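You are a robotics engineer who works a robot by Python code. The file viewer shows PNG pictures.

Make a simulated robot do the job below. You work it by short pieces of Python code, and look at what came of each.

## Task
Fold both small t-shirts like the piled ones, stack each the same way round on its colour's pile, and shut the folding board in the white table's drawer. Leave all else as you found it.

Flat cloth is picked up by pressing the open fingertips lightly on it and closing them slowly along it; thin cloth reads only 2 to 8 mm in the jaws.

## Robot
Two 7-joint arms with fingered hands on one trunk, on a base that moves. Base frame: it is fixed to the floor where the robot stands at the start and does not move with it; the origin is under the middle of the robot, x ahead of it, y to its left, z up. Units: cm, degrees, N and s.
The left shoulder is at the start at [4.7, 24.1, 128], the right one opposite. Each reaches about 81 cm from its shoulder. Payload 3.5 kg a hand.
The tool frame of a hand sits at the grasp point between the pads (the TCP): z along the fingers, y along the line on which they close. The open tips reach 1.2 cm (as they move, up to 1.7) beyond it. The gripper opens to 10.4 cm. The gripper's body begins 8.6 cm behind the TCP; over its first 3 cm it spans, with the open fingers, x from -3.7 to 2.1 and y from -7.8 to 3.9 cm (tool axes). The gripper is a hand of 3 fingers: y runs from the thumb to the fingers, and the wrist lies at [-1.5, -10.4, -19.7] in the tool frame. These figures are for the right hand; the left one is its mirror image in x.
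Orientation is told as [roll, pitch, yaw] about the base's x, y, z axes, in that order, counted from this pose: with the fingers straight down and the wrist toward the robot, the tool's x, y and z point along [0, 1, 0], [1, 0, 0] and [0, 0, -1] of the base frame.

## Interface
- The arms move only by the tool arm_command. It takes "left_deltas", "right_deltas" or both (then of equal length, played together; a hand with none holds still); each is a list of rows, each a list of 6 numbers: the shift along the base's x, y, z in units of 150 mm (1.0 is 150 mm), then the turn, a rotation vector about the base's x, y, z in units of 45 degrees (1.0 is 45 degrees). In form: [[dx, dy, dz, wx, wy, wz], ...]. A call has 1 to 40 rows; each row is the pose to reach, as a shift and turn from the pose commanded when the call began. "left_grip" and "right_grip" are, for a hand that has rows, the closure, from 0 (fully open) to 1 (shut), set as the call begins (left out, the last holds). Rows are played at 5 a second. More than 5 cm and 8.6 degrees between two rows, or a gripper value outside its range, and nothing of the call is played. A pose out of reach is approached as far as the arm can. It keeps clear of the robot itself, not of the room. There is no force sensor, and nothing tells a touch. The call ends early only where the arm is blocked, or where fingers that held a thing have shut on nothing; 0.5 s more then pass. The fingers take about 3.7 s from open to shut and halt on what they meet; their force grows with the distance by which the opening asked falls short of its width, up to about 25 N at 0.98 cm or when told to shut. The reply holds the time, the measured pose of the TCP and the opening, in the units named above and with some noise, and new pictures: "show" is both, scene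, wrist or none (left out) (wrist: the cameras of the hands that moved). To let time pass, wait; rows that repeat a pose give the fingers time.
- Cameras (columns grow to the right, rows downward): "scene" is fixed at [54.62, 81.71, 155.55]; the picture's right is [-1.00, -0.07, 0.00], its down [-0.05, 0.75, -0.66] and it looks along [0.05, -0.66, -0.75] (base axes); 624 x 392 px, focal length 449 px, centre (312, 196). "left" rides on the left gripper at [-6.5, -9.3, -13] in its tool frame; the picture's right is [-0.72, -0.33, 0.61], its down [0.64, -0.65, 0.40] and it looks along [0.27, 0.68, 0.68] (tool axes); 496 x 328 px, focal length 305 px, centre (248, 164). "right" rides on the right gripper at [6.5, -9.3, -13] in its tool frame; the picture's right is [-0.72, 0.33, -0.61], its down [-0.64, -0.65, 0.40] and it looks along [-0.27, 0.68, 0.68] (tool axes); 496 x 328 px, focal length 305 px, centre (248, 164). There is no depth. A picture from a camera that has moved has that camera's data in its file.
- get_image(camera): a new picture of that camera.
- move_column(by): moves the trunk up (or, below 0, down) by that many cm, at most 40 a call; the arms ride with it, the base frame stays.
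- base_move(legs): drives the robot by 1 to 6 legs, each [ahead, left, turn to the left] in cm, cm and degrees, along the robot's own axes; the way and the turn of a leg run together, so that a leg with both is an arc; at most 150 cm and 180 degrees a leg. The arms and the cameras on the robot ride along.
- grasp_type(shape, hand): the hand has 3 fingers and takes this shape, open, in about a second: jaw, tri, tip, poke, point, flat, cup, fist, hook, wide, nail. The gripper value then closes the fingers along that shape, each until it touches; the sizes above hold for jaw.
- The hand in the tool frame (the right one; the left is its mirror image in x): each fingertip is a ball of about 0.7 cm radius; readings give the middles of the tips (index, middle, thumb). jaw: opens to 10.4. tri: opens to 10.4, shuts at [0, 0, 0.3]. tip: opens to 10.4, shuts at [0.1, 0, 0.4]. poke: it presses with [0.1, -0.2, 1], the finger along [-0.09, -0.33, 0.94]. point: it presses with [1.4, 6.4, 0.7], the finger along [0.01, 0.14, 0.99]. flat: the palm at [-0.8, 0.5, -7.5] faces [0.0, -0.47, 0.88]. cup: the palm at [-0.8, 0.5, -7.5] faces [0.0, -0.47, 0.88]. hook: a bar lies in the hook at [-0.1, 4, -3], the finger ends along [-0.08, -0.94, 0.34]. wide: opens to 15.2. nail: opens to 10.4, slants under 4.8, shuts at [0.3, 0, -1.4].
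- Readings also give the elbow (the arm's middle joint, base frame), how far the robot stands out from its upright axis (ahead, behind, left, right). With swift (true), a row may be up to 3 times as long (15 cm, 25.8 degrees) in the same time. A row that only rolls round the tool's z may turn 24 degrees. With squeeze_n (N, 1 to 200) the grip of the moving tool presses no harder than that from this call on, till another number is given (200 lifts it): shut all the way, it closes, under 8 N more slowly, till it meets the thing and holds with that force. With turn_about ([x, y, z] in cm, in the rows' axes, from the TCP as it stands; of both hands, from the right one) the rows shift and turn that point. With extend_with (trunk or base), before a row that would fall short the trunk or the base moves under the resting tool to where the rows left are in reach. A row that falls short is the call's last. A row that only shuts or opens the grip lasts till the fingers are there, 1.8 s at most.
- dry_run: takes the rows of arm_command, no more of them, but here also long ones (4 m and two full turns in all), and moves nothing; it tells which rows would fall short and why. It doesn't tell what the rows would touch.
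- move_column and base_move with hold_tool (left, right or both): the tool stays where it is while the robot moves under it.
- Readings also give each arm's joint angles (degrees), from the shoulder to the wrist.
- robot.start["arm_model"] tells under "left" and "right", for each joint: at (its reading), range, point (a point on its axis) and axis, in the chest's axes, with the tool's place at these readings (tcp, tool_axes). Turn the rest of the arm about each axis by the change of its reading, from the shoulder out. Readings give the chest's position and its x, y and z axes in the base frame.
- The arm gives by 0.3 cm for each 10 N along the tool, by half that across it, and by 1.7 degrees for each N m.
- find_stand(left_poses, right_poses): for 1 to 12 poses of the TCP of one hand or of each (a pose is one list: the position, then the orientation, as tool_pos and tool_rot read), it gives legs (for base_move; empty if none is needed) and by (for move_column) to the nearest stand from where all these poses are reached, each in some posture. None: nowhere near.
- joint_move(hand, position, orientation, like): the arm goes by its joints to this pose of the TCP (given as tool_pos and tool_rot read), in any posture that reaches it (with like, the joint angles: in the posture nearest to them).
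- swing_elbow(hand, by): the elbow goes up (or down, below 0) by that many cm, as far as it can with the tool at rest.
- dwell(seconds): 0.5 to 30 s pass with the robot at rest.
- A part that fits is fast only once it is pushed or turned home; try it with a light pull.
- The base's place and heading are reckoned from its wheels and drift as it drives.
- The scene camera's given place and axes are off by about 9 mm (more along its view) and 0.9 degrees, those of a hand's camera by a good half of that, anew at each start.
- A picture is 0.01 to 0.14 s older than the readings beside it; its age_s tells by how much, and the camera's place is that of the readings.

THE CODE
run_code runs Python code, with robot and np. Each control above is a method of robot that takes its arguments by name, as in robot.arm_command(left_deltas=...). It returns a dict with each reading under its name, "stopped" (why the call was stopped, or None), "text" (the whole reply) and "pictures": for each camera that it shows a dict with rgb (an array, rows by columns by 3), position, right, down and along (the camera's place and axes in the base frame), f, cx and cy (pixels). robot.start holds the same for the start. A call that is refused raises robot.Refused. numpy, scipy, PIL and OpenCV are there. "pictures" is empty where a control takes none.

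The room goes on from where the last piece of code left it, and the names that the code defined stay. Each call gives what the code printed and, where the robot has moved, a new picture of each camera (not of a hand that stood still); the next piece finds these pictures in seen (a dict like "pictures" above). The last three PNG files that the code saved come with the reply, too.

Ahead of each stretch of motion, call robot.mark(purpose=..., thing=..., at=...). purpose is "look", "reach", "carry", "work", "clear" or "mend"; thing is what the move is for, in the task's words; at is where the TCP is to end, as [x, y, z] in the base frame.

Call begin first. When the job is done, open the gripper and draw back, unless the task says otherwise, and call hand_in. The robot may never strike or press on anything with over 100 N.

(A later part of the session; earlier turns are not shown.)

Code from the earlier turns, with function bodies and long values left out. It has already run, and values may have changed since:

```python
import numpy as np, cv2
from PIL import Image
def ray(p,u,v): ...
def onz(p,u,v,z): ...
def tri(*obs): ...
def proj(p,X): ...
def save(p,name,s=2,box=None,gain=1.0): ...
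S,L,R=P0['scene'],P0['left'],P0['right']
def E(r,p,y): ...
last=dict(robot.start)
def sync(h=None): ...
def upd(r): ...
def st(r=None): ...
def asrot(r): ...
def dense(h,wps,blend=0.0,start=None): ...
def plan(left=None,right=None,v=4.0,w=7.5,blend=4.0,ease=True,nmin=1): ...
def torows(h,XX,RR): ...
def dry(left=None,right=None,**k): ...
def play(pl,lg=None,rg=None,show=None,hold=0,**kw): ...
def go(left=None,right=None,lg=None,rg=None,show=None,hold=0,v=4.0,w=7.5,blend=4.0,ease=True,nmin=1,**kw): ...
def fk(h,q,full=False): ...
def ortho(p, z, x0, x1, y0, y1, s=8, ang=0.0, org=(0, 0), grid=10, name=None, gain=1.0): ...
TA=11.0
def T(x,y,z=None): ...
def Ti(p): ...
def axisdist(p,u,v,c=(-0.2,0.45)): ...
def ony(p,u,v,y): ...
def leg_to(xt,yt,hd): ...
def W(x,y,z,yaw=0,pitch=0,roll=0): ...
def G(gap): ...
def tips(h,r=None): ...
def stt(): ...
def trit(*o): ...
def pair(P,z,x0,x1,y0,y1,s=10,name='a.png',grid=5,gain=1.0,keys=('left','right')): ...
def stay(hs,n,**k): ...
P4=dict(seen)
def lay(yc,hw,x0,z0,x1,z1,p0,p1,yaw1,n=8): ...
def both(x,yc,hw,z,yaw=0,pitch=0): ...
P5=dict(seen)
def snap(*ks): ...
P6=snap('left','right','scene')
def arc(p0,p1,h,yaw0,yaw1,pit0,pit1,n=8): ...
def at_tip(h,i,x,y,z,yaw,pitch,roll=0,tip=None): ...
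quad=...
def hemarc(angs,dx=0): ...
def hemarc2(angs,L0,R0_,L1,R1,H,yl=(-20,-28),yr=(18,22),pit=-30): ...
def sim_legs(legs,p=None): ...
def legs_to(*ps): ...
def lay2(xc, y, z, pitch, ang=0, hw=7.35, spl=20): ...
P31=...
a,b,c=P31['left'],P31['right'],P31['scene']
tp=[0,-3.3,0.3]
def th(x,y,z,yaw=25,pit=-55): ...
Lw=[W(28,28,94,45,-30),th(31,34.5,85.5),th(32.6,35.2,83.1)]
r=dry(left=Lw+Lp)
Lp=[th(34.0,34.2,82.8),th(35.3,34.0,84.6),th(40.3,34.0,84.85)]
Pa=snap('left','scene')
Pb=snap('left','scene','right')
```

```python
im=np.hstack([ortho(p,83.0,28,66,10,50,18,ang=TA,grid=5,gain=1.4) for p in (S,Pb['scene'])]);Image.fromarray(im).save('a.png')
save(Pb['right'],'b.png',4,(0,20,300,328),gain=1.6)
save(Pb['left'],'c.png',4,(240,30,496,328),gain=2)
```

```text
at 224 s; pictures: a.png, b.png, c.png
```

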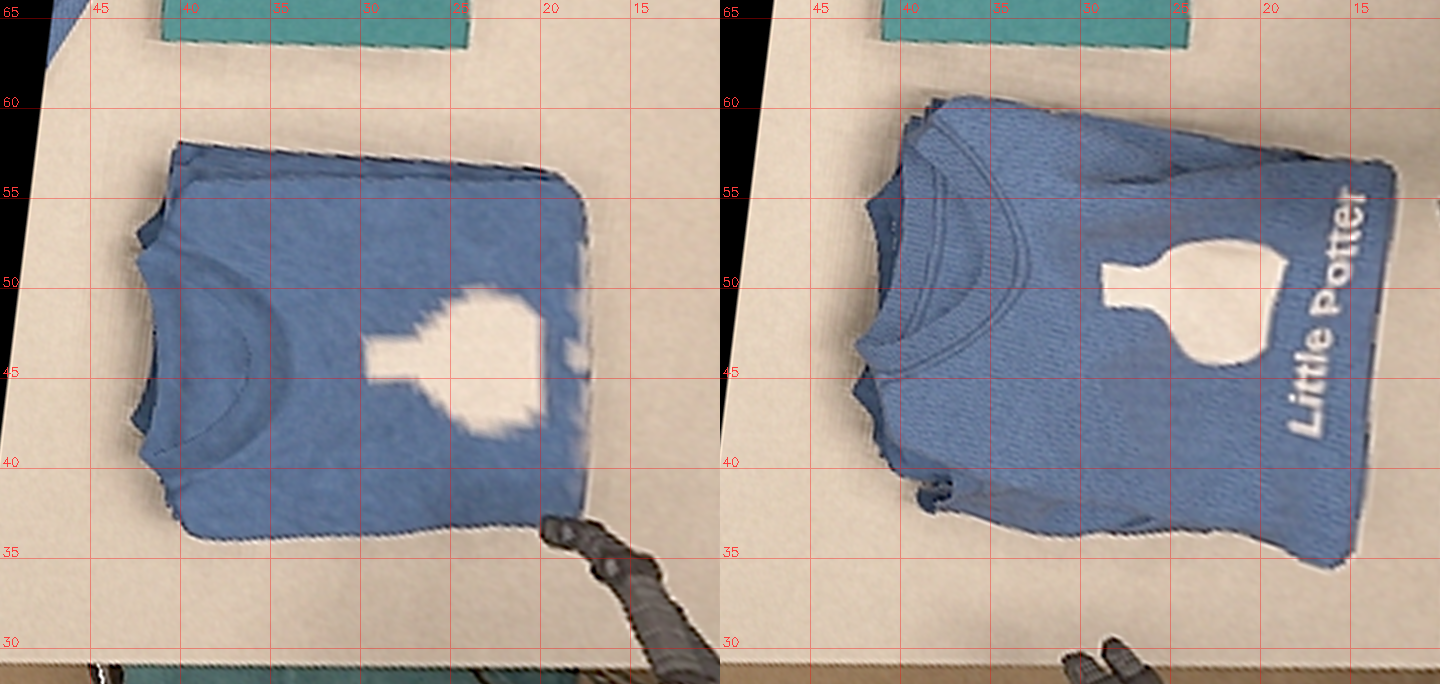

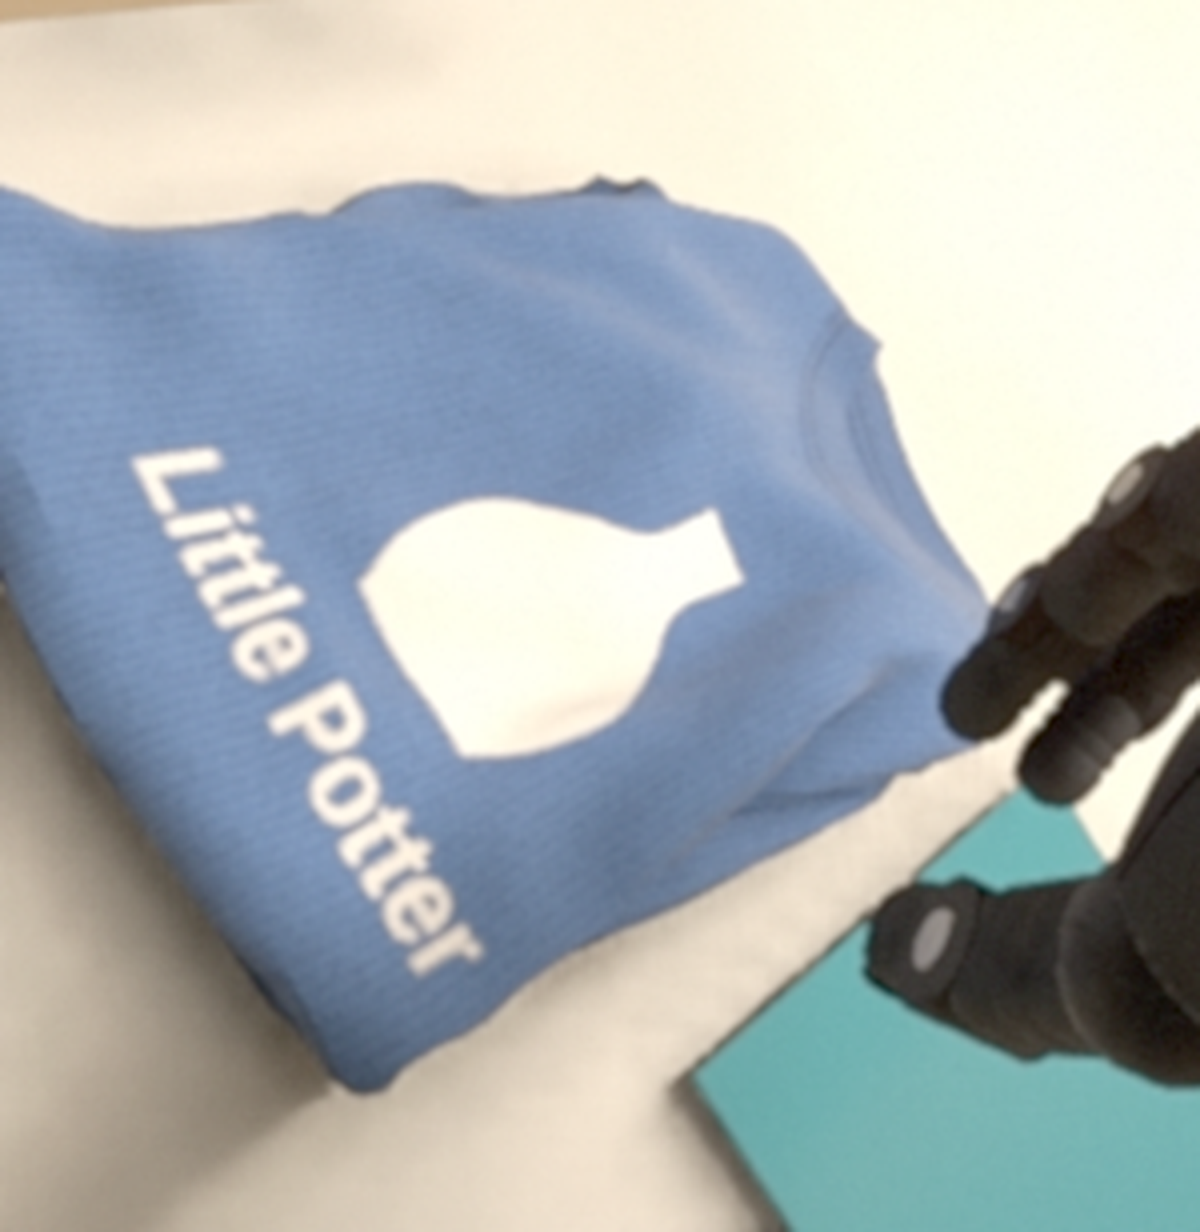

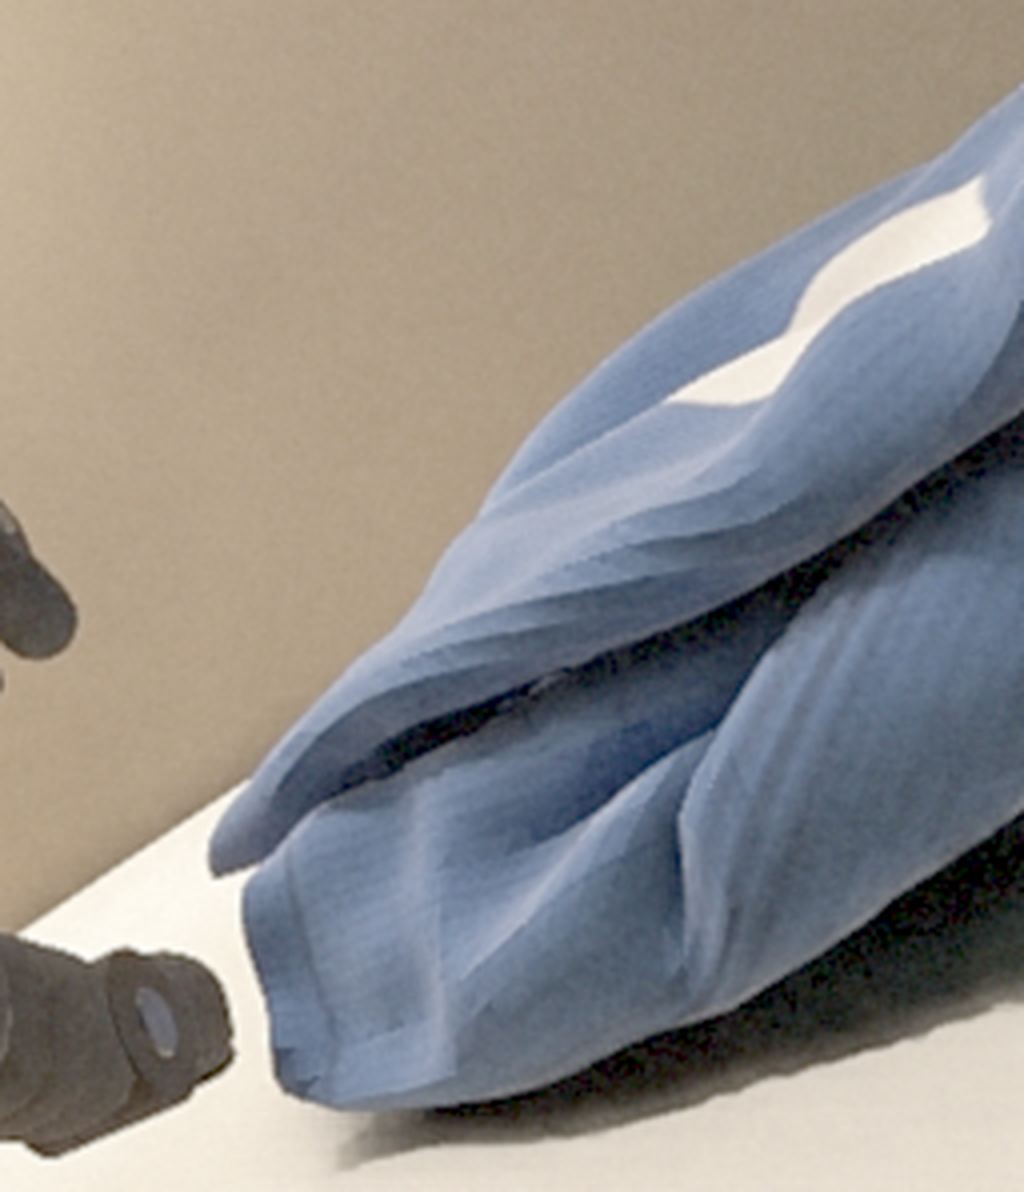

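```python
def RB(a,l,z,yaw=0,pitch=0,roll=0):
    x,y,h=last['robot x, y, heading'];c,s=np.cos(np.radians(h)),np.sin(np.radians(h))
    return (np.array([x+c*a-s*l,y+s*a+c*l,z]),E(roll,pitch,yaw+h))
Lw=[W(31,30,96,40,-35),RB(54,16,108,-5,5)];Rw=[RB(55,-8,104,25,5),RB(54,-16,108,5,5)]
r=dry(left=Lw,right=Rw)
lg_=legs_to((-12,5,25),(5.5,122,0));tr=sim_legs(lg_);print(np.round(lg_,1).tolist(),tr[::4].round(0).tolist())
if 'short' not in r['text']:
    robot.mark(purpose='clear',thing='blue t-shirt',at=list(Lw[-1][0]))
    go(left=Lw,right=Rw,v=4.5,w=8,lg=G(3.6),rg=G(3.6))
    robot.mark(purpose='reach',thing='yellow t-shirt',at=list(T(72,144,81.3)))
    r=upd(robot.base_move(legs=lg_));sync();stt()
    P40=snap();pair(P40,80.3,30,100,95,165,10,'a.png',gain=1.2)
```

```text
every row is in reach
left fingertips at the last pose, as now bent (base frame): [[34.1, 31.5, 107.3], [32.5, 32.0, 107.3], [32.1, 25.4, 108.0]]
right fingertips at the last pose, as now bent (base frame): [[64.0, 26.1, 107.5], [65.7, 26.1, 107.5], [64.4, 22.2, 107.9]]
[[-2.4, 63.2, -46.0], [42.7, 111.3, -25.0]] [[32.0, -33.0, 69.0], [21.0, -28.0, 60.0], [10.0, -21.0, 50.0], [1.0, -13.0, 41.0], [-7.0, -3.0, 32.0], [-12.0, 11.0, 24.0], [-12.0, 35.0, 19.0], [-10.0, 59.0, 14.0], [-6.0, 82.0, 9.0], [-0.0, 105.0, 4.0]]
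t 236.4 stopped: None base [  4.7 123.2] 0.3 chest [ 11.7 123.2 113.1]
  left [ 58.71 139.77 108.  ] [0.1, 5.0, -4.6] gap 3.44 q [128.0, 41.4, -94.3, 103.9, 85.5, -81.3, 58.6] el [ 35. 165. 124.] 
     tips [[61.13, 139.08, 107.33], [61.29, 140.63, 107.43], [56.17, 139.97, 107.87]]
  right [ 59.   107.72 108.02] [0.1, 5.0, 5.4] gap 3.36 q [108.1, 38.1, -68.1, 103.4, 73.6, -97.4, 56.0] el [ 39.  83. 117.] 
     tips [[61.33, 108.55, 107.48], [61.64, 106.89, 107.4], [56.36, 107.4, 108.05]]
at 236 s; pictures: scene, right, left, a.png
```

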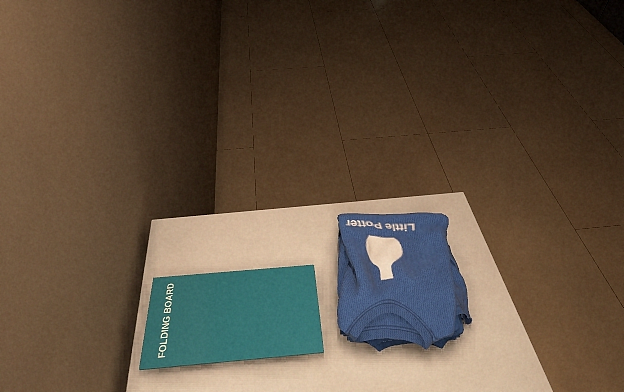

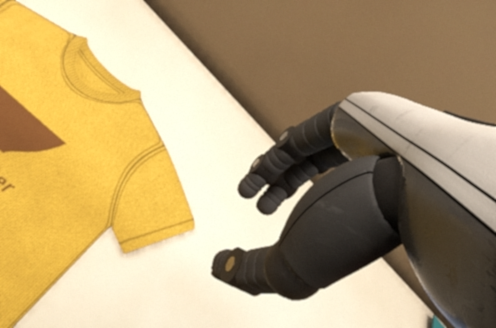

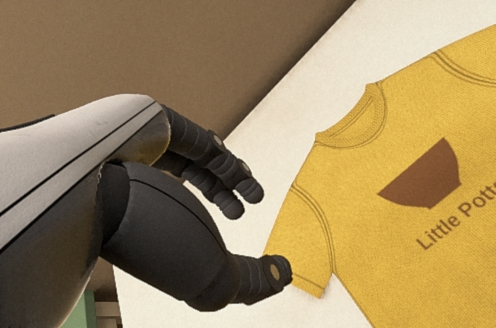

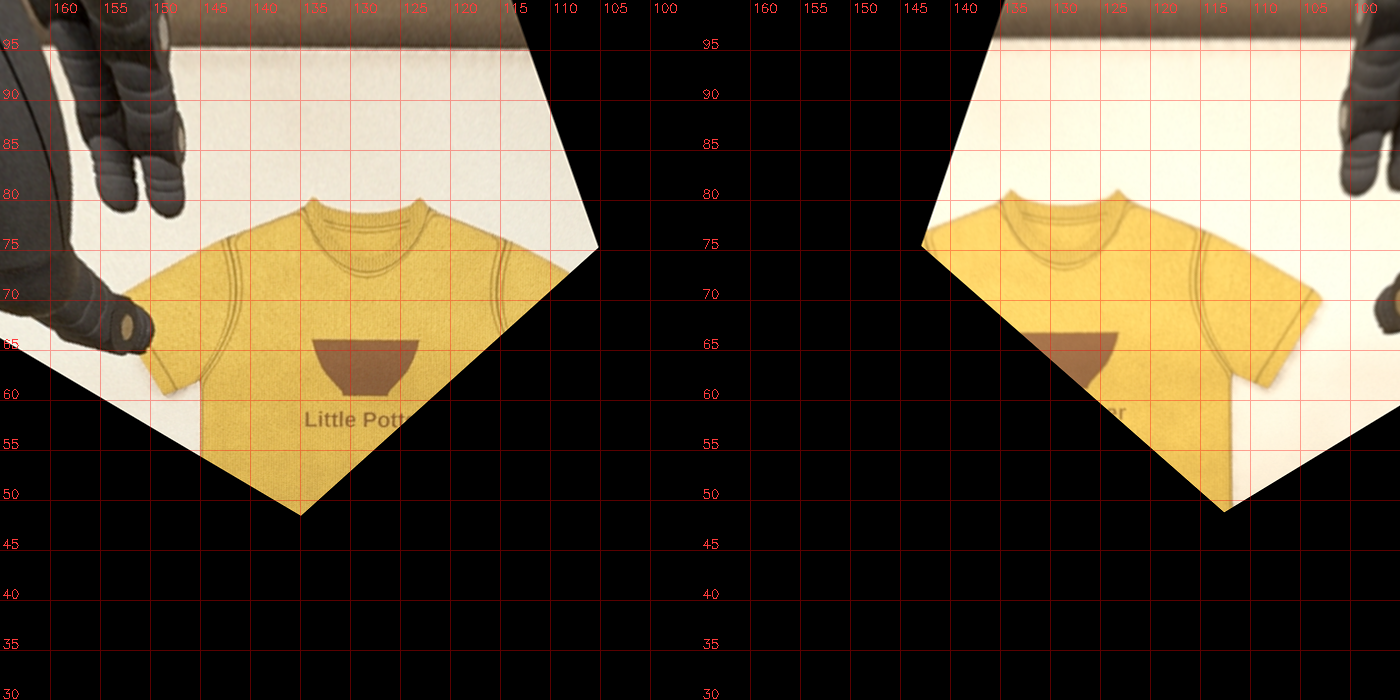

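```python
import inspect
stt()
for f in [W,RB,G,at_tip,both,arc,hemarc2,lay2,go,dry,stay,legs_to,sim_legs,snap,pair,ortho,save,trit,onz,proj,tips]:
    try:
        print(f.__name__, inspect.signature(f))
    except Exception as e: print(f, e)
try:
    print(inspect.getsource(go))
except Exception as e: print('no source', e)
P=snap('left','right')
print(type(P), P.keys() if hasattr(P,'keys') else len(P))
pair(P,80.3,25,95,95,180,7,'a.png')
save(P['left'],'l.png',2)
save(P['right'],'r.png',2)
```

```text
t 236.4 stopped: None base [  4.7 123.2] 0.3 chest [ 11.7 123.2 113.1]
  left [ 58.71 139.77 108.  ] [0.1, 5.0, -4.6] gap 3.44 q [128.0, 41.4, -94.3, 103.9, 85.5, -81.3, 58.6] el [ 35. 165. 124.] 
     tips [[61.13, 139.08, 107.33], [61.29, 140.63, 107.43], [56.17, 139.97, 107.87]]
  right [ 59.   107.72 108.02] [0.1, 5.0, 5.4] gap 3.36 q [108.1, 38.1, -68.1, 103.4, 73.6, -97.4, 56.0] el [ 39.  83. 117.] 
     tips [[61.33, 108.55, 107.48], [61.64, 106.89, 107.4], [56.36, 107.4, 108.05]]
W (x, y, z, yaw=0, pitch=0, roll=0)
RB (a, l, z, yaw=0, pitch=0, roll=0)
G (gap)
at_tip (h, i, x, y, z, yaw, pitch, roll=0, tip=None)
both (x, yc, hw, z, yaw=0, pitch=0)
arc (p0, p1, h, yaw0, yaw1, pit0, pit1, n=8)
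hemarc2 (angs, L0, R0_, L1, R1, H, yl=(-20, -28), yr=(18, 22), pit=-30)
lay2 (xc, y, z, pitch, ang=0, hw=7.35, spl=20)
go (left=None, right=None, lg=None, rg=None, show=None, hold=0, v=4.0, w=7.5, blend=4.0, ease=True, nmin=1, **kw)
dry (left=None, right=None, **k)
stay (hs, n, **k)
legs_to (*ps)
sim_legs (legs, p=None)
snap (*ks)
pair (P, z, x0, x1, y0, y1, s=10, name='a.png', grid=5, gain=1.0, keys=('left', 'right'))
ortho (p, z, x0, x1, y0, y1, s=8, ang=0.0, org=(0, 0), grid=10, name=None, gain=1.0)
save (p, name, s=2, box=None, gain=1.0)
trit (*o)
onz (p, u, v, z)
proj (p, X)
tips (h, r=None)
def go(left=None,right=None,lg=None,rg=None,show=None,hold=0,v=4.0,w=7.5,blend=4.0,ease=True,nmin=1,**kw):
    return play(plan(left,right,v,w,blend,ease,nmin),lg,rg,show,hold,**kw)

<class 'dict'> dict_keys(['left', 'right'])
at 236 s; pictures: a.png, l.png, r.png
```

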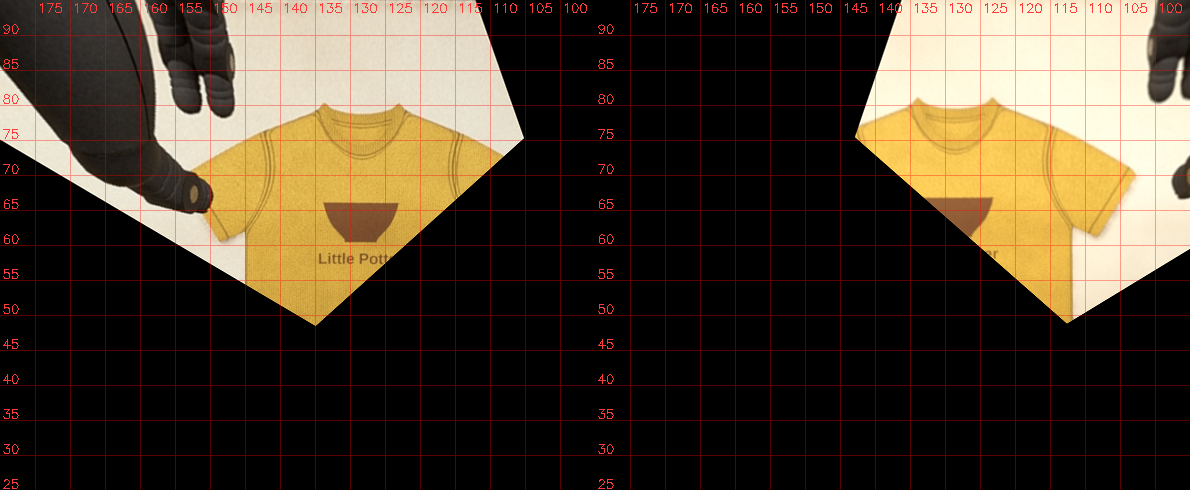

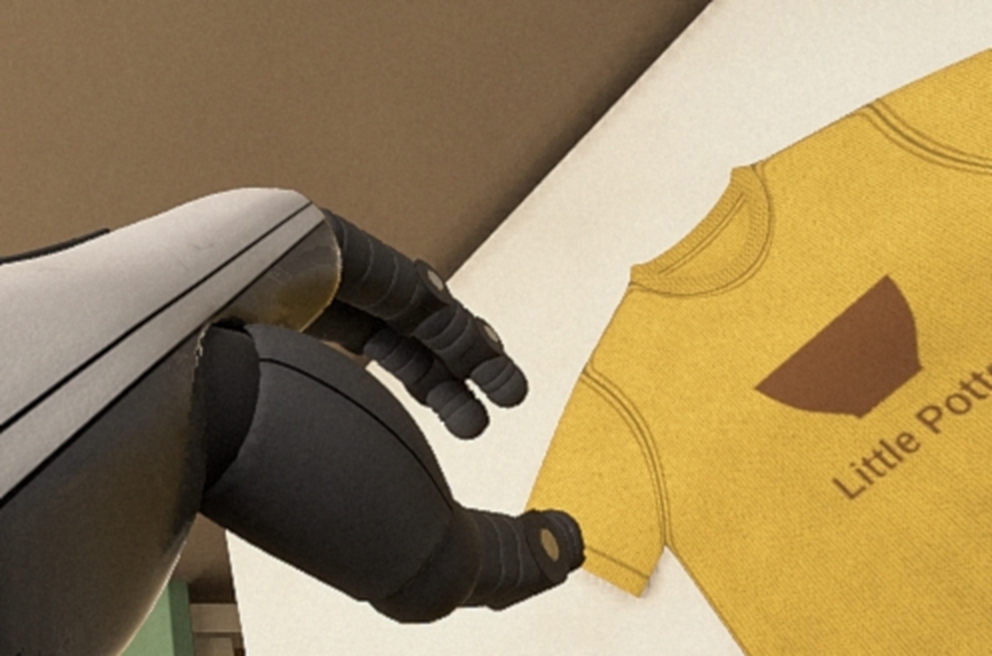

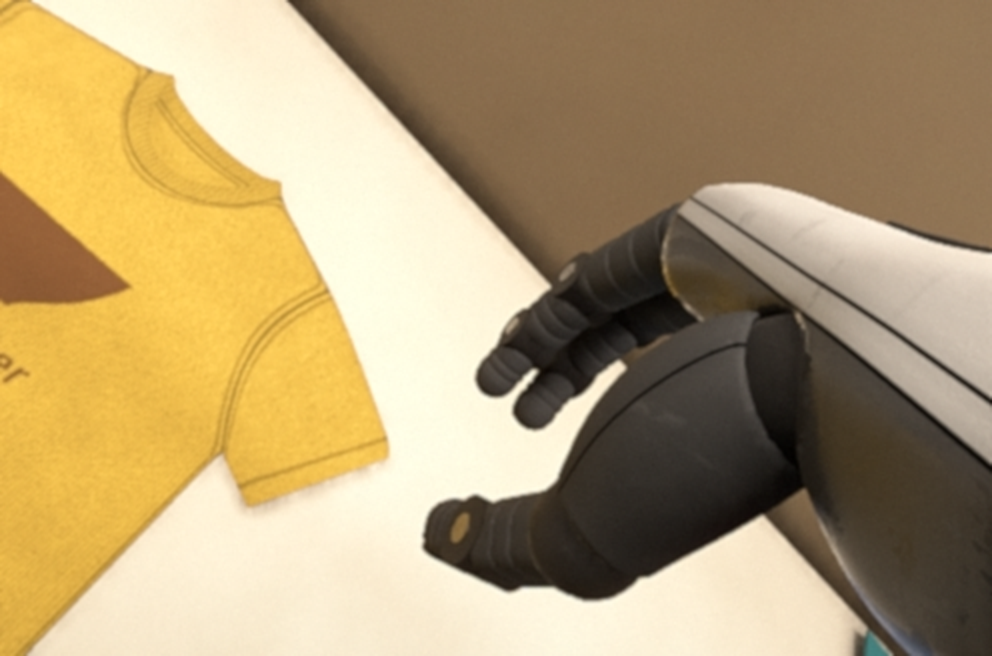

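```python
import linecache
out=[]
for i in range(0,85):
    src=''.join(linecache.cache['code%d'%i][2])
    if 'go(' in src or 'base_move' in src or 'play(' in src:
        ls=[l for l in src.splitlines() if not any(k in l for k in ('save(','pair(','ortho(','quad(','print('))]
        out.append((i,'\n'.join(ls)))
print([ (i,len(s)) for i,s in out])
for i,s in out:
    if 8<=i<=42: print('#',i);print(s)
```

```text
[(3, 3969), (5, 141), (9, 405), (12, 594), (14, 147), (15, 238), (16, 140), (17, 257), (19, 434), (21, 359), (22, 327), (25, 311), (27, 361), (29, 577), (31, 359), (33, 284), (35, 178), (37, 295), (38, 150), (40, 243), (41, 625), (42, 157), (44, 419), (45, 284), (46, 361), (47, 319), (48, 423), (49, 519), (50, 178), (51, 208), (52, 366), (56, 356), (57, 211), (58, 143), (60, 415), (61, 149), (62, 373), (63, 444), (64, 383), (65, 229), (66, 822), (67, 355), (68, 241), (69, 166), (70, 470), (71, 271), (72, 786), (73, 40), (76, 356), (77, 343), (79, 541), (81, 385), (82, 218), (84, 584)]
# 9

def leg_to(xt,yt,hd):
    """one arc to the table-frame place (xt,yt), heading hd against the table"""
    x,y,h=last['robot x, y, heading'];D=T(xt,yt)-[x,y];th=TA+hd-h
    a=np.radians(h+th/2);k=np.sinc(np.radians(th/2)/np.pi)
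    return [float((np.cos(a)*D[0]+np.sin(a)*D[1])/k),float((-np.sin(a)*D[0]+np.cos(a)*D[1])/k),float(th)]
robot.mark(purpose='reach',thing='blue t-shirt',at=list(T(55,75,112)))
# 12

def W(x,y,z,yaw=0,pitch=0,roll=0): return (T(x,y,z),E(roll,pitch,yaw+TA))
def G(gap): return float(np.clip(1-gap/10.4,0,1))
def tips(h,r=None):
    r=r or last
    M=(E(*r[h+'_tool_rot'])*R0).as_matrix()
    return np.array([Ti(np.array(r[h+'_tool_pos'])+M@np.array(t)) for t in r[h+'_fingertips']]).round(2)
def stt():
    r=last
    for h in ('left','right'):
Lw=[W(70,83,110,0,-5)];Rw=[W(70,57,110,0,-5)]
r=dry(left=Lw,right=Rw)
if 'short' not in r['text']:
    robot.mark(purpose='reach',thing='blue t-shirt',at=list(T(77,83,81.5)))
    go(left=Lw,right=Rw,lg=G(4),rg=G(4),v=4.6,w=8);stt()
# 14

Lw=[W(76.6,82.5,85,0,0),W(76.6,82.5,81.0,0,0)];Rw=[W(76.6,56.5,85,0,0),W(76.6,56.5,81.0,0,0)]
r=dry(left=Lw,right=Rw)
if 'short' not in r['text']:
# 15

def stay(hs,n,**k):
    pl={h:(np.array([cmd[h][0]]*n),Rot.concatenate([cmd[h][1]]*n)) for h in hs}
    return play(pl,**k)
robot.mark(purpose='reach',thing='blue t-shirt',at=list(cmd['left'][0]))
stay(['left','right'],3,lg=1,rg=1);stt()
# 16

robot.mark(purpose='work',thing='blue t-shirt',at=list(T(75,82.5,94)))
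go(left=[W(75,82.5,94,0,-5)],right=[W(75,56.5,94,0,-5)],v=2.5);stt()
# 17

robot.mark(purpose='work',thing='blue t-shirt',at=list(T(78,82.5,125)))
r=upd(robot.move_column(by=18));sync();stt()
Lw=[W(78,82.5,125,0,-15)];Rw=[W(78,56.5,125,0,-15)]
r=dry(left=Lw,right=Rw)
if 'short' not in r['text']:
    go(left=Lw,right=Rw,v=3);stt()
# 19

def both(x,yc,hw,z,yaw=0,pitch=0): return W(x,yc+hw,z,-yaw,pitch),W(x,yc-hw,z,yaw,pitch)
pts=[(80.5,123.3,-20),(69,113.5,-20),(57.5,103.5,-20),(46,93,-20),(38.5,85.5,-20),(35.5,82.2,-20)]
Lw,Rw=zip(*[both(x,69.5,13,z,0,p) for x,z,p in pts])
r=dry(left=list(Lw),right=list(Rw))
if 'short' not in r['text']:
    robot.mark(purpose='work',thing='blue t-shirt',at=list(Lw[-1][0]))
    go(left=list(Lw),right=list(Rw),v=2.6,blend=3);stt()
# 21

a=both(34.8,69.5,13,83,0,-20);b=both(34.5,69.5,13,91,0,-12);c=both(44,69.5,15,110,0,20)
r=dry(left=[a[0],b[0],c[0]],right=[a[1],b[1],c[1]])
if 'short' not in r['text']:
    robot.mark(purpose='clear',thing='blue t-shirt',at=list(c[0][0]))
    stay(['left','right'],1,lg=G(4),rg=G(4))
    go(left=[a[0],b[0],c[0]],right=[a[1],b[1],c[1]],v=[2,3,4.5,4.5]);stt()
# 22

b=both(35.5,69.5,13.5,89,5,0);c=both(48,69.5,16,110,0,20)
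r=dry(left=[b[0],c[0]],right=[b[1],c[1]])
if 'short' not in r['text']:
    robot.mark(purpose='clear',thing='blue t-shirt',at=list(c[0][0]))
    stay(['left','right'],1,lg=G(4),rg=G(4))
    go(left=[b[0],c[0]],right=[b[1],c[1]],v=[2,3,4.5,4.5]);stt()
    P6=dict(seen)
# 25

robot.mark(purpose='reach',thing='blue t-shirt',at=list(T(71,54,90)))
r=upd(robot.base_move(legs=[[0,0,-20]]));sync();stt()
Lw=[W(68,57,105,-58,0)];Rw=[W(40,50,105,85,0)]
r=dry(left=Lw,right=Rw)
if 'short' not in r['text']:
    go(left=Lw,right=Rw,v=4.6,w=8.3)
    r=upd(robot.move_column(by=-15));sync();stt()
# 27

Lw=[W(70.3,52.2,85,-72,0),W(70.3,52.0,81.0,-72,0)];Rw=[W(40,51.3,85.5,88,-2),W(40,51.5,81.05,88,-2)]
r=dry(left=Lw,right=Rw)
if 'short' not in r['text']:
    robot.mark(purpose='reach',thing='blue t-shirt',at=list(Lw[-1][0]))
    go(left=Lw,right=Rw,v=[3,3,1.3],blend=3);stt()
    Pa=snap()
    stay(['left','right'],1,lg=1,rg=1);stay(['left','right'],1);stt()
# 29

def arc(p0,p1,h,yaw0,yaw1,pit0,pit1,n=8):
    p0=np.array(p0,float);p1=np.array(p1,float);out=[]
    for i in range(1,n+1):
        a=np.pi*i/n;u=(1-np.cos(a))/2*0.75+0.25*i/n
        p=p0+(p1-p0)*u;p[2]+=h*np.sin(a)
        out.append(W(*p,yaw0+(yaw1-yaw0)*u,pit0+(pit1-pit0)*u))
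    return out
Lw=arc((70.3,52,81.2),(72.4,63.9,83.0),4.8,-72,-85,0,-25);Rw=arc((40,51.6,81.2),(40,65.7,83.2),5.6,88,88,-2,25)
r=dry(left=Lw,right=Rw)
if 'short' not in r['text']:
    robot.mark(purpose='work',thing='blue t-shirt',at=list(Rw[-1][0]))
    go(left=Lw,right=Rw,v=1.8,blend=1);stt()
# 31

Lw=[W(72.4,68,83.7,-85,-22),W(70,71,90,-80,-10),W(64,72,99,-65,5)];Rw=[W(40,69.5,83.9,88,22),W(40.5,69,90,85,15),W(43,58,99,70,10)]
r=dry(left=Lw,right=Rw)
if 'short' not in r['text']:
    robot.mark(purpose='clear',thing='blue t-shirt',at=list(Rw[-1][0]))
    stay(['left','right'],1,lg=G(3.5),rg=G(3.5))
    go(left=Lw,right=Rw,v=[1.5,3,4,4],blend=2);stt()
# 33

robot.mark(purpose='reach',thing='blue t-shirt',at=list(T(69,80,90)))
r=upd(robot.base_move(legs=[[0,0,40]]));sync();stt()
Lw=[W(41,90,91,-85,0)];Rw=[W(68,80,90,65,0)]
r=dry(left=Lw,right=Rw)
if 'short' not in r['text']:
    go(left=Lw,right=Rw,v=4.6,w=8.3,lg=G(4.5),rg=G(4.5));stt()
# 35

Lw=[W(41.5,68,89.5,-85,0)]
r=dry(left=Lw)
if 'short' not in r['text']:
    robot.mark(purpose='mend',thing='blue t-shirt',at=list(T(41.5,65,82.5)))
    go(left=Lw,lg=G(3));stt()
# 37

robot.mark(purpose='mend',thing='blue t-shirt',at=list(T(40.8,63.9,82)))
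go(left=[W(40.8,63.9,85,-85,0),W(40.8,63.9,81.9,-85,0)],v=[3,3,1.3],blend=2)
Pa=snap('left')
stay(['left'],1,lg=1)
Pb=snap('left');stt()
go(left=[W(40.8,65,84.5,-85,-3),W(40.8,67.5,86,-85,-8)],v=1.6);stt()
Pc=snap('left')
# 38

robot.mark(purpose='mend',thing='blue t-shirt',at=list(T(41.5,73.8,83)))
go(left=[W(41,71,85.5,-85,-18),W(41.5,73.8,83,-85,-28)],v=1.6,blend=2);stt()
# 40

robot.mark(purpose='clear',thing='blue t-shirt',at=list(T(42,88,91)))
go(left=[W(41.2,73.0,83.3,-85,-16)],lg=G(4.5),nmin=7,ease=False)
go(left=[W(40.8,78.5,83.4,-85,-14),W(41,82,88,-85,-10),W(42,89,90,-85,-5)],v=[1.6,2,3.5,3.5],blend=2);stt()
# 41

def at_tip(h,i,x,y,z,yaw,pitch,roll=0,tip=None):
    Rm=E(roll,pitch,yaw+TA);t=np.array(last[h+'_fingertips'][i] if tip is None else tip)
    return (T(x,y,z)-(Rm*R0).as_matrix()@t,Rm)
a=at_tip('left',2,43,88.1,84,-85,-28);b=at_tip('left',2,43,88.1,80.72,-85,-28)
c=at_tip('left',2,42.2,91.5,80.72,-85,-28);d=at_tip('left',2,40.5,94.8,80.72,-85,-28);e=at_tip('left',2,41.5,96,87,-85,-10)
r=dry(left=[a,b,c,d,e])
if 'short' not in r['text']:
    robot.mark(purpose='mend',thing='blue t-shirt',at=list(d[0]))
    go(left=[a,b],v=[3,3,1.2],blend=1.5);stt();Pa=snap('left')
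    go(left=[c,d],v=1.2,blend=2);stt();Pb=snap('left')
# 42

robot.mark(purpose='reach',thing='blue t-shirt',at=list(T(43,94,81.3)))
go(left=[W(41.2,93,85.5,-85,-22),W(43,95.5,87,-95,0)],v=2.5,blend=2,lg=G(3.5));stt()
at 236 s; pictures: none, as the robot has not moved
```

```python
names=[k for k,v in list(globals().items()) if isinstance(v,dict) and any(kk in v for kk in ('left','right','scene')) and all(isinstance(x,dict) and 'rgb' in x for x in v.values())]
print(P4.keys(),P5.keys(),P6.keys())
quad(P4,P5,P6,g=1.5,s=1.3,name='a.png')
a=np.vstack([P4['scene']['rgb'],P5['scene']['rgb'],P6['scene']['rgb']]);save(a,'b.png',1.3,gain=1.3)
```

```text
dict_keys(['scene', 'right', 'left']) dict_keys(['scene', 'right', 'left']) dict_keys(['left', 'right', 'scene'])
at 236 s; pictures: a.png, b.png
```

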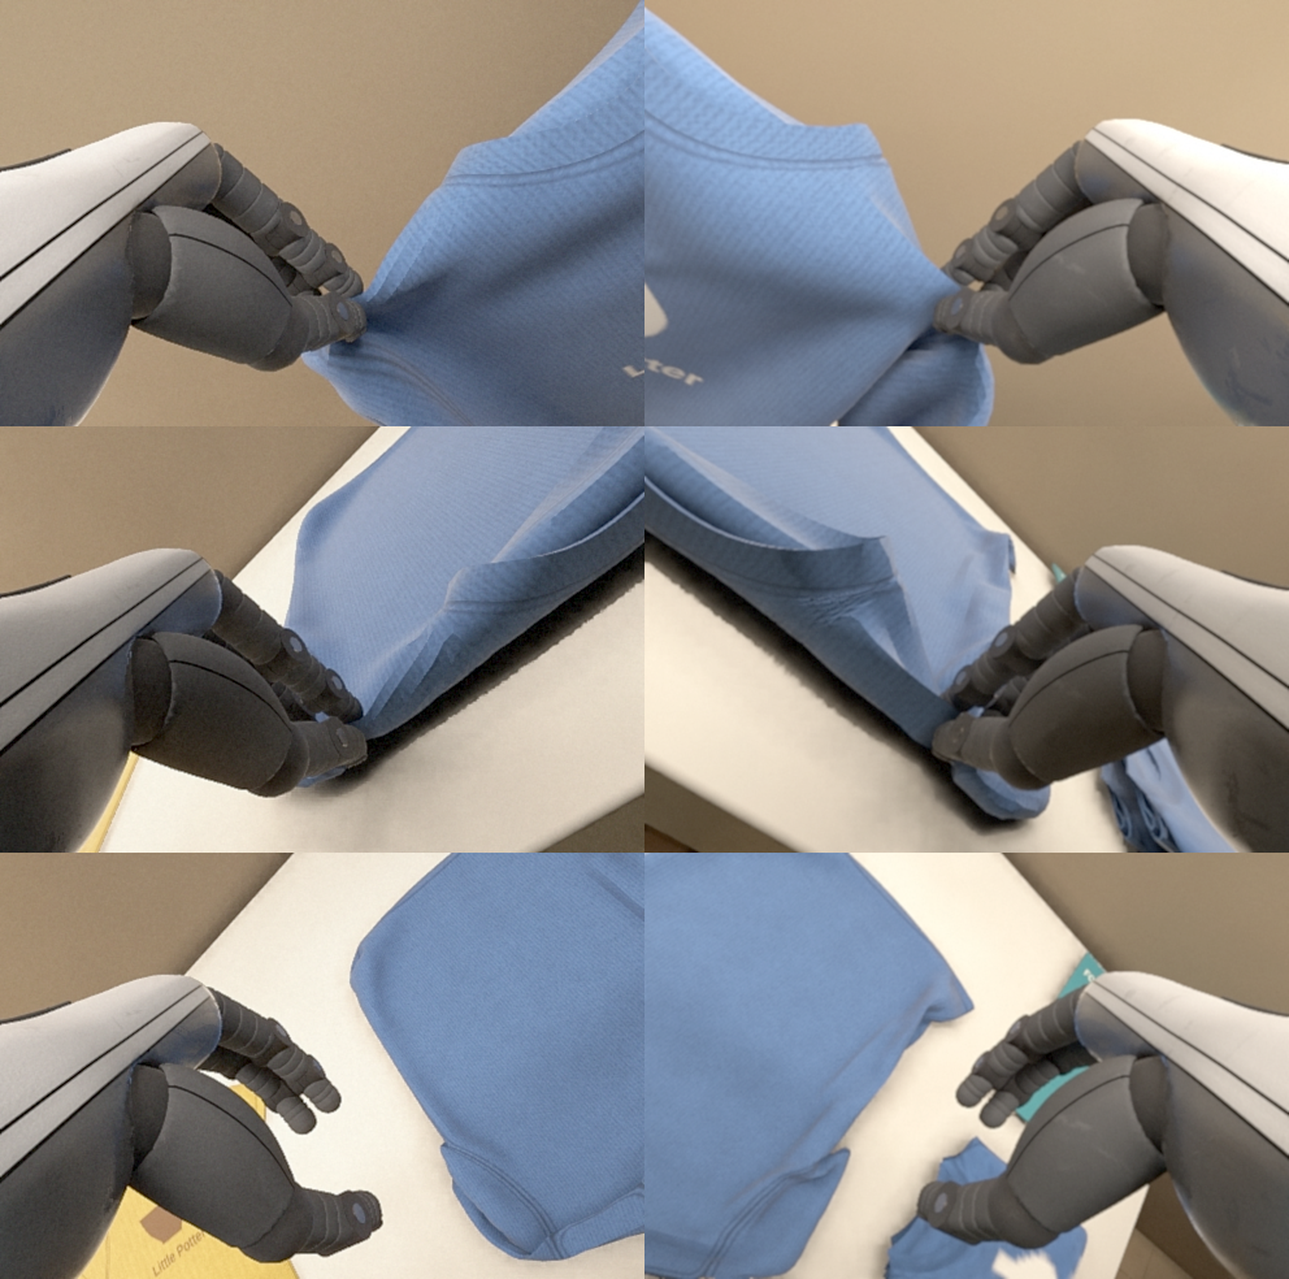

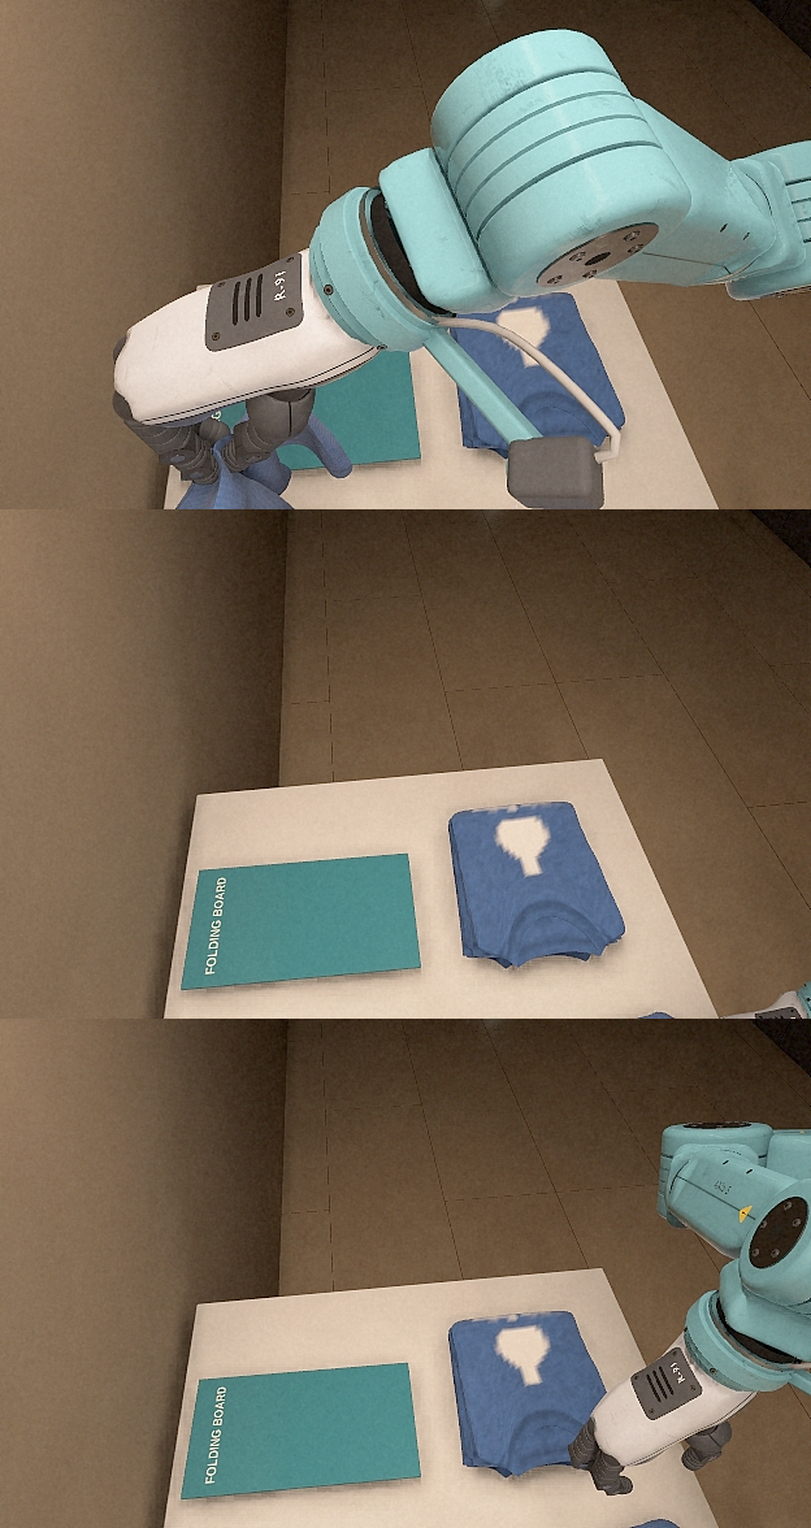

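```python
Lw=[W(72.5,144.6,92,4,0),W(74.1,145,85,5,0),W(74.1,145,81.05,5,0)];Rw=[W(72.5,111.7,92,-4,0),W(74.1,112,85,-5,0),W(74.1,112,81.05,-5,0)]
r=dry(left=Lw,right=Rw)
if 'short' not in r['text']:
    robot.mark(purpose='reach',thing='yellow t-shirt',at=list(Lw[-1][0]))
    go(left=Lw,right=Rw,v=[4.5,4.5,3,1.3],blend=3);stt()
    Pa=snap();quad(Pa,g=1.2,s=1.3)
```

```text
every row is in reach
left fingertips at the last pose, as now bent (base frame): [[47.6, 156.5, 80.6], [47.2, 158.2, 80.6], [42.7, 155.7, 80.7]]
right fingertips at the last pose, as now bent (base frame): [[53.8, 124.9, 80.7], [54.0, 123.3, 80.7], [48.8, 123.8, 80.8]]
t 239.1 stopped: None base [  4.7 123.2] 0.3 chest [ 11.6 123.2 113.1]
  left [ 74.1  144.99  81.29] [-0.2, 0.2, 5.0] gap 3.48 q [96.5, 29.0, -106.1, 66.9, 60.4, -47.7, 60.1] el [ 41. 160. 110.] 
     tips [[76.65, 144.72, 80.83], [76.53, 146.27, 80.93], [71.54, 144.8, 81.0]]
  right [ 74.09 112.01  81.32] [0.0, -0.1, -4.9] gap 3.4 q [84.3, 16.4, -82.7, 62.2, 42.9, -62.9, 59.9] el [ 42.  94. 104.] 
     tips [[76.58, 112.4, 80.99], [76.59, 110.71, 80.93], [71.55, 112.2, 81.03]]
at 239 s; pictures: scene, right, left, a.png
```

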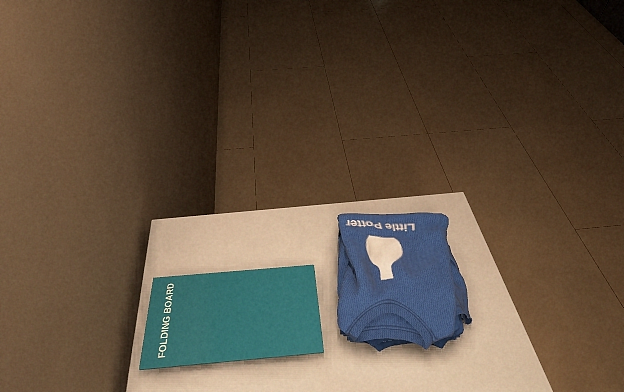

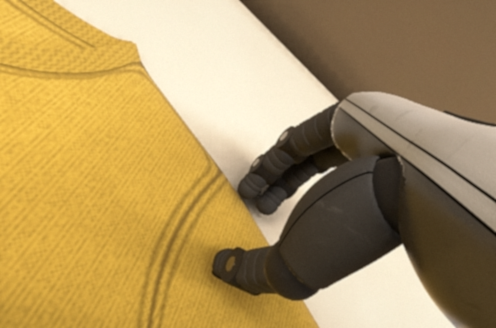

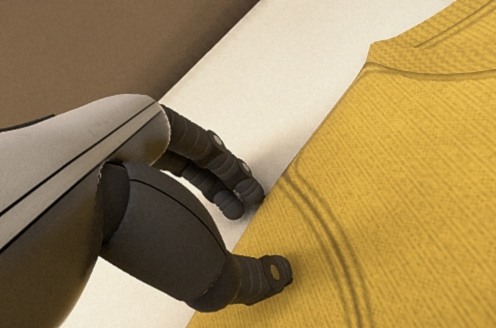

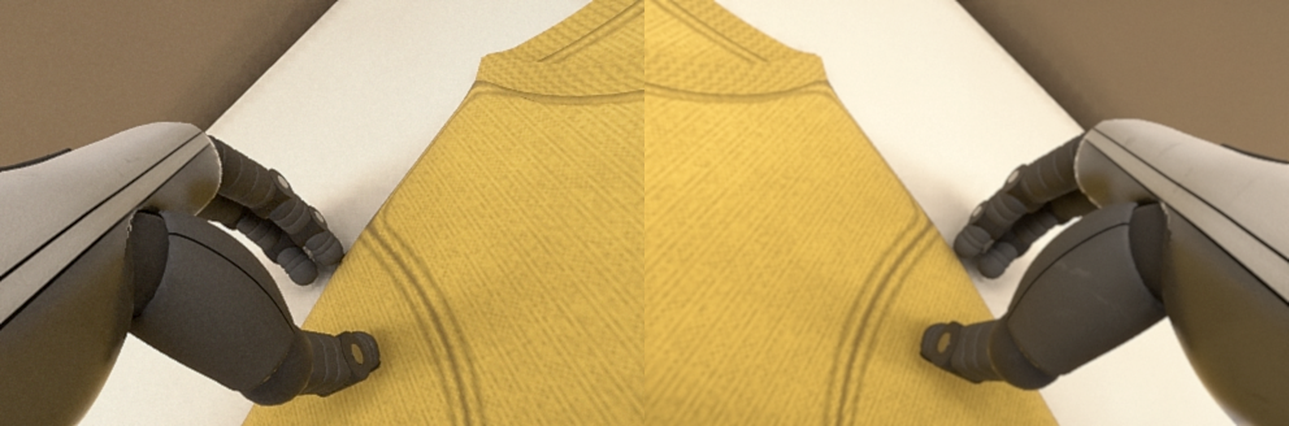

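```python
stt()
assert last['left_finger_gap']>3 and abs(Ti(last['left_tool_pos'])[0]-74.1)<0.5
go(left=[W(73.3,144.95,81.05,5,0)],right=[W(73.3,112.05,81.05,-5,0)],lg=1,rg=1,nmin=6,ease=False,hold=3)
Pa=snap()
robot.mark(purpose='work',thing='yellow t-shirt',at=list(T(72,144,94)))
go(left=[W(72,144.3,94,-18,-5)],right=[W(72,111.5,94,18,-5)],v=2.5);stt()
Pb=snap();quad(Pa,Pb,g=1.2,s=1.3)
```

```text
t 239.1 stopped: None base [  4.7 123.2] 0.3 chest [ 11.6 123.2 113.1]
  left [ 74.1  144.99  81.29] [-0.2, 0.2, 5.0] gap 3.48 q [96.5, 29.0, -106.1, 66.9, 60.4, -47.7, 60.1] el [ 41. 160. 110.] 
     tips [[76.65, 144.72, 80.83], [76.53, 146.27, 80.93], [71.54, 144.8, 81.0]]
  right [ 74.09 112.01  81.32] [0.0, -0.1, -4.9] gap 3.4 q [84.3, 16.4, -82.7, 62.2, 42.9, -62.9, 59.9] el [ 42.  94. 104.] 
     tips [[76.58, 112.4, 80.99], [76.59, 110.71, 80.93], [71.55, 112.2, 81.03]]
t 243.7 stopped: None base [  4.7 123.2] 0.3 chest [ 11.7 123.2 113. ]
  left [ 72.   144.27  94.06] [0.0, -5.1, -17.8] gap 0.0 q [108.7, 41.2, -101.5, 82.6, 75.7, -46.3, 31.6] el [ 38. 165. 115.] 
     tips [[71.54, 143.78, 93.78], [72.61, 145.28, 93.56], [71.69, 144.7, 93.87]]
  right [ 72.02 111.49  94.03] [-0.2, -4.9, 18.0] gap 0.0 q [93.7, 29.8, -77.7, 81.6, 57.9, -62.7, 37.3] el [ 41.  87. 110.] 
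     tips [[72.07, 112.23, 93.7], [72.33, 110.63, 93.63], [71.16, 111.27, 93.48]]
at 244 s; pictures: scene, right, left, a.png
```

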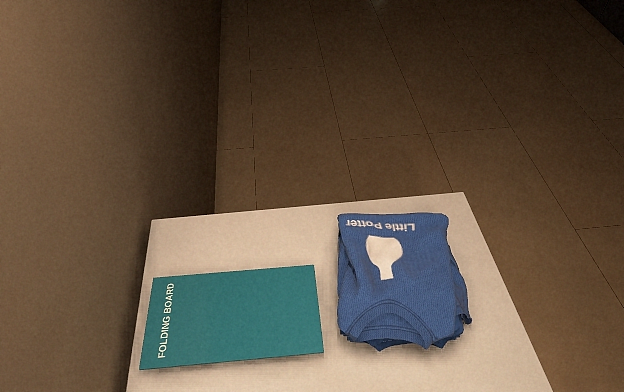

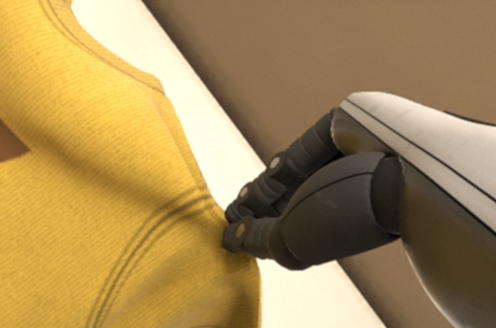

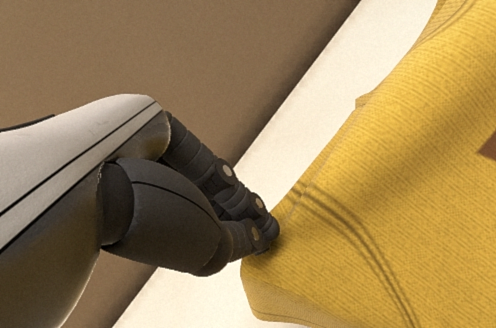

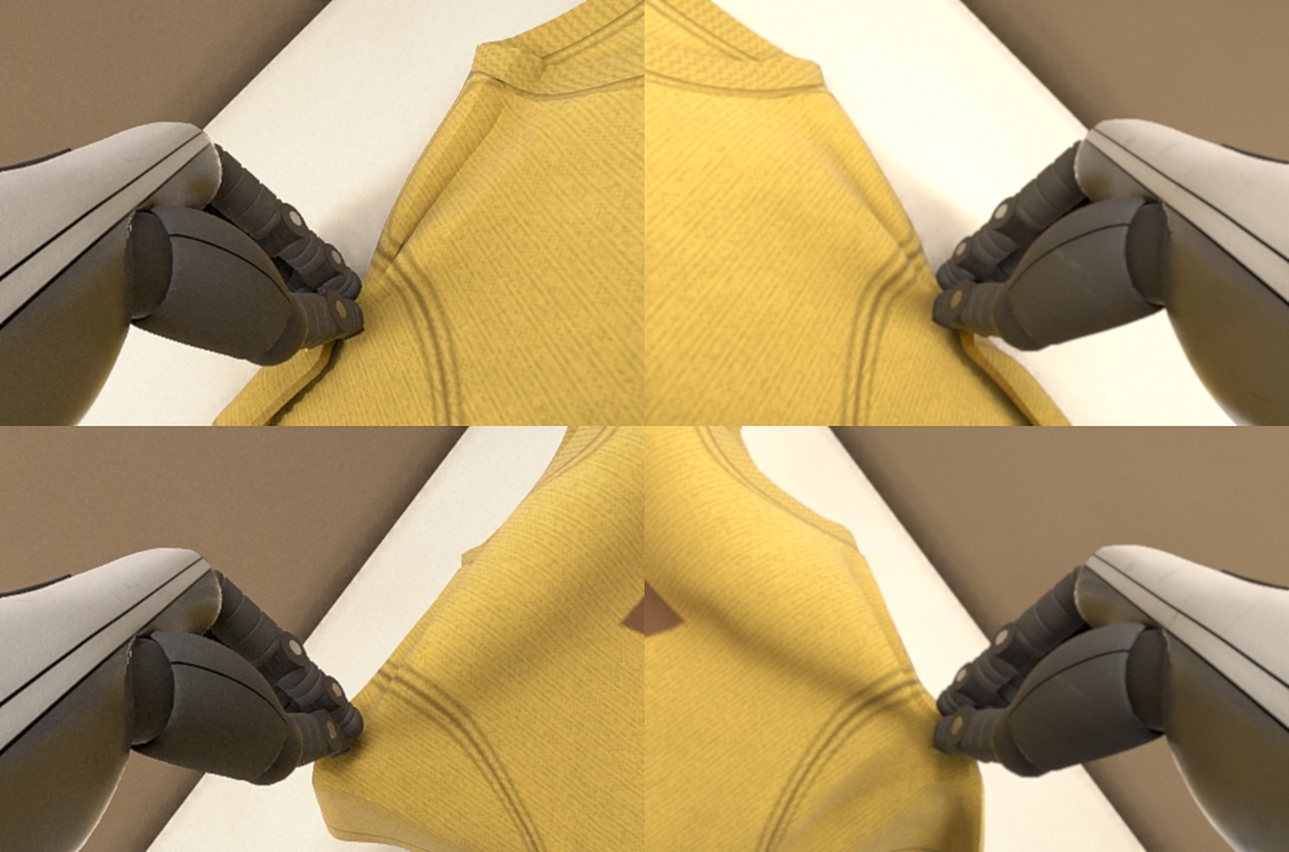

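```python
robot.mark(purpose='work',thing='yellow t-shirt',at=list(T(77,136.4,121)))
r=upd(robot.move_column(by=15));sync();stt()
Lw=[W(77,136.4,121,-25,-15)];Rw=[W(77,103.6,121,25,-15)]
r=dry(left=Lw,right=Rw)
if 'short' not in r['text']:
    go(left=Lw,right=Rw,v=3);stt()
Pa=snap('left','right','scene');quad(Pa,g=1.2,s=1.3)
```

```text
t 246.3 stopped: None base [  4.7 123.2] 0.3 chest [  7.5 123.2 128. ]
  left [ 72.08 144.3  108.9 ] [0.2, -4.8, -18.2] gap 0.0 q [78.4, 29.9, -58.5, 66.0, 59.1, -63.6, 11.5] el [ 36. 160. 122.] 
     tips [[71.61, 143.81, 108.62], [72.7, 145.31, 108.41], [71.93, 144.62, 108.67]]
  right [ 72.09 111.5  108.87] [0.1, -4.8, 17.9] gap 0.0 q [74.5, 16.5, -49.6, 65.0, 43.8, -70.4, 17.6] el [ 38.  93. 120.] 
     tips [[72.14, 112.25, 108.54], [72.4, 110.65, 108.47], [71.24, 111.29, 108.32]]
every row is in reach
left fingertips at the last pose, as now bent (base frame): [[49.1, 148.0, 120.8], [50.1, 149.6, 120.6], [49.3, 148.9, 120.8]]
right fingertips at the last pose, as now bent (base frame): [[55.7, 117.1, 120.8], [56.3, 115.7, 120.8], [55.0, 116.0, 120.5]]
t 248.5 stopped: None base [  4.7 123.2] 0.3 chest [  7.4 123.1 128. ]
  left [ 76.96 136.39 121.04] [-0.1, -15.2, -24.6] gap 0.0 q [91.1, 15.2, -54.0, 47.6, 61.8, -60.6, 0.8] el [ 39. 153. 128.] 
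     tips [[76.49, 135.93, 120.72], [77.76, 137.29, 120.6], [76.89, 136.71, 120.77]]
  right [ 76.96 103.6  121.12] [0.0, -15.5, 25.0] gap 0.0 q [86.5, 19.7, -40.0, 49.2, 57.3, -65.9, -8.8] el [ 39.  91. 126.] 
     tips [[76.97, 104.37, 120.85], [77.44, 102.82, 120.73], [76.25, 103.33, 120.42]]
at 249 s; pictures: scene, right, left, a.png
```

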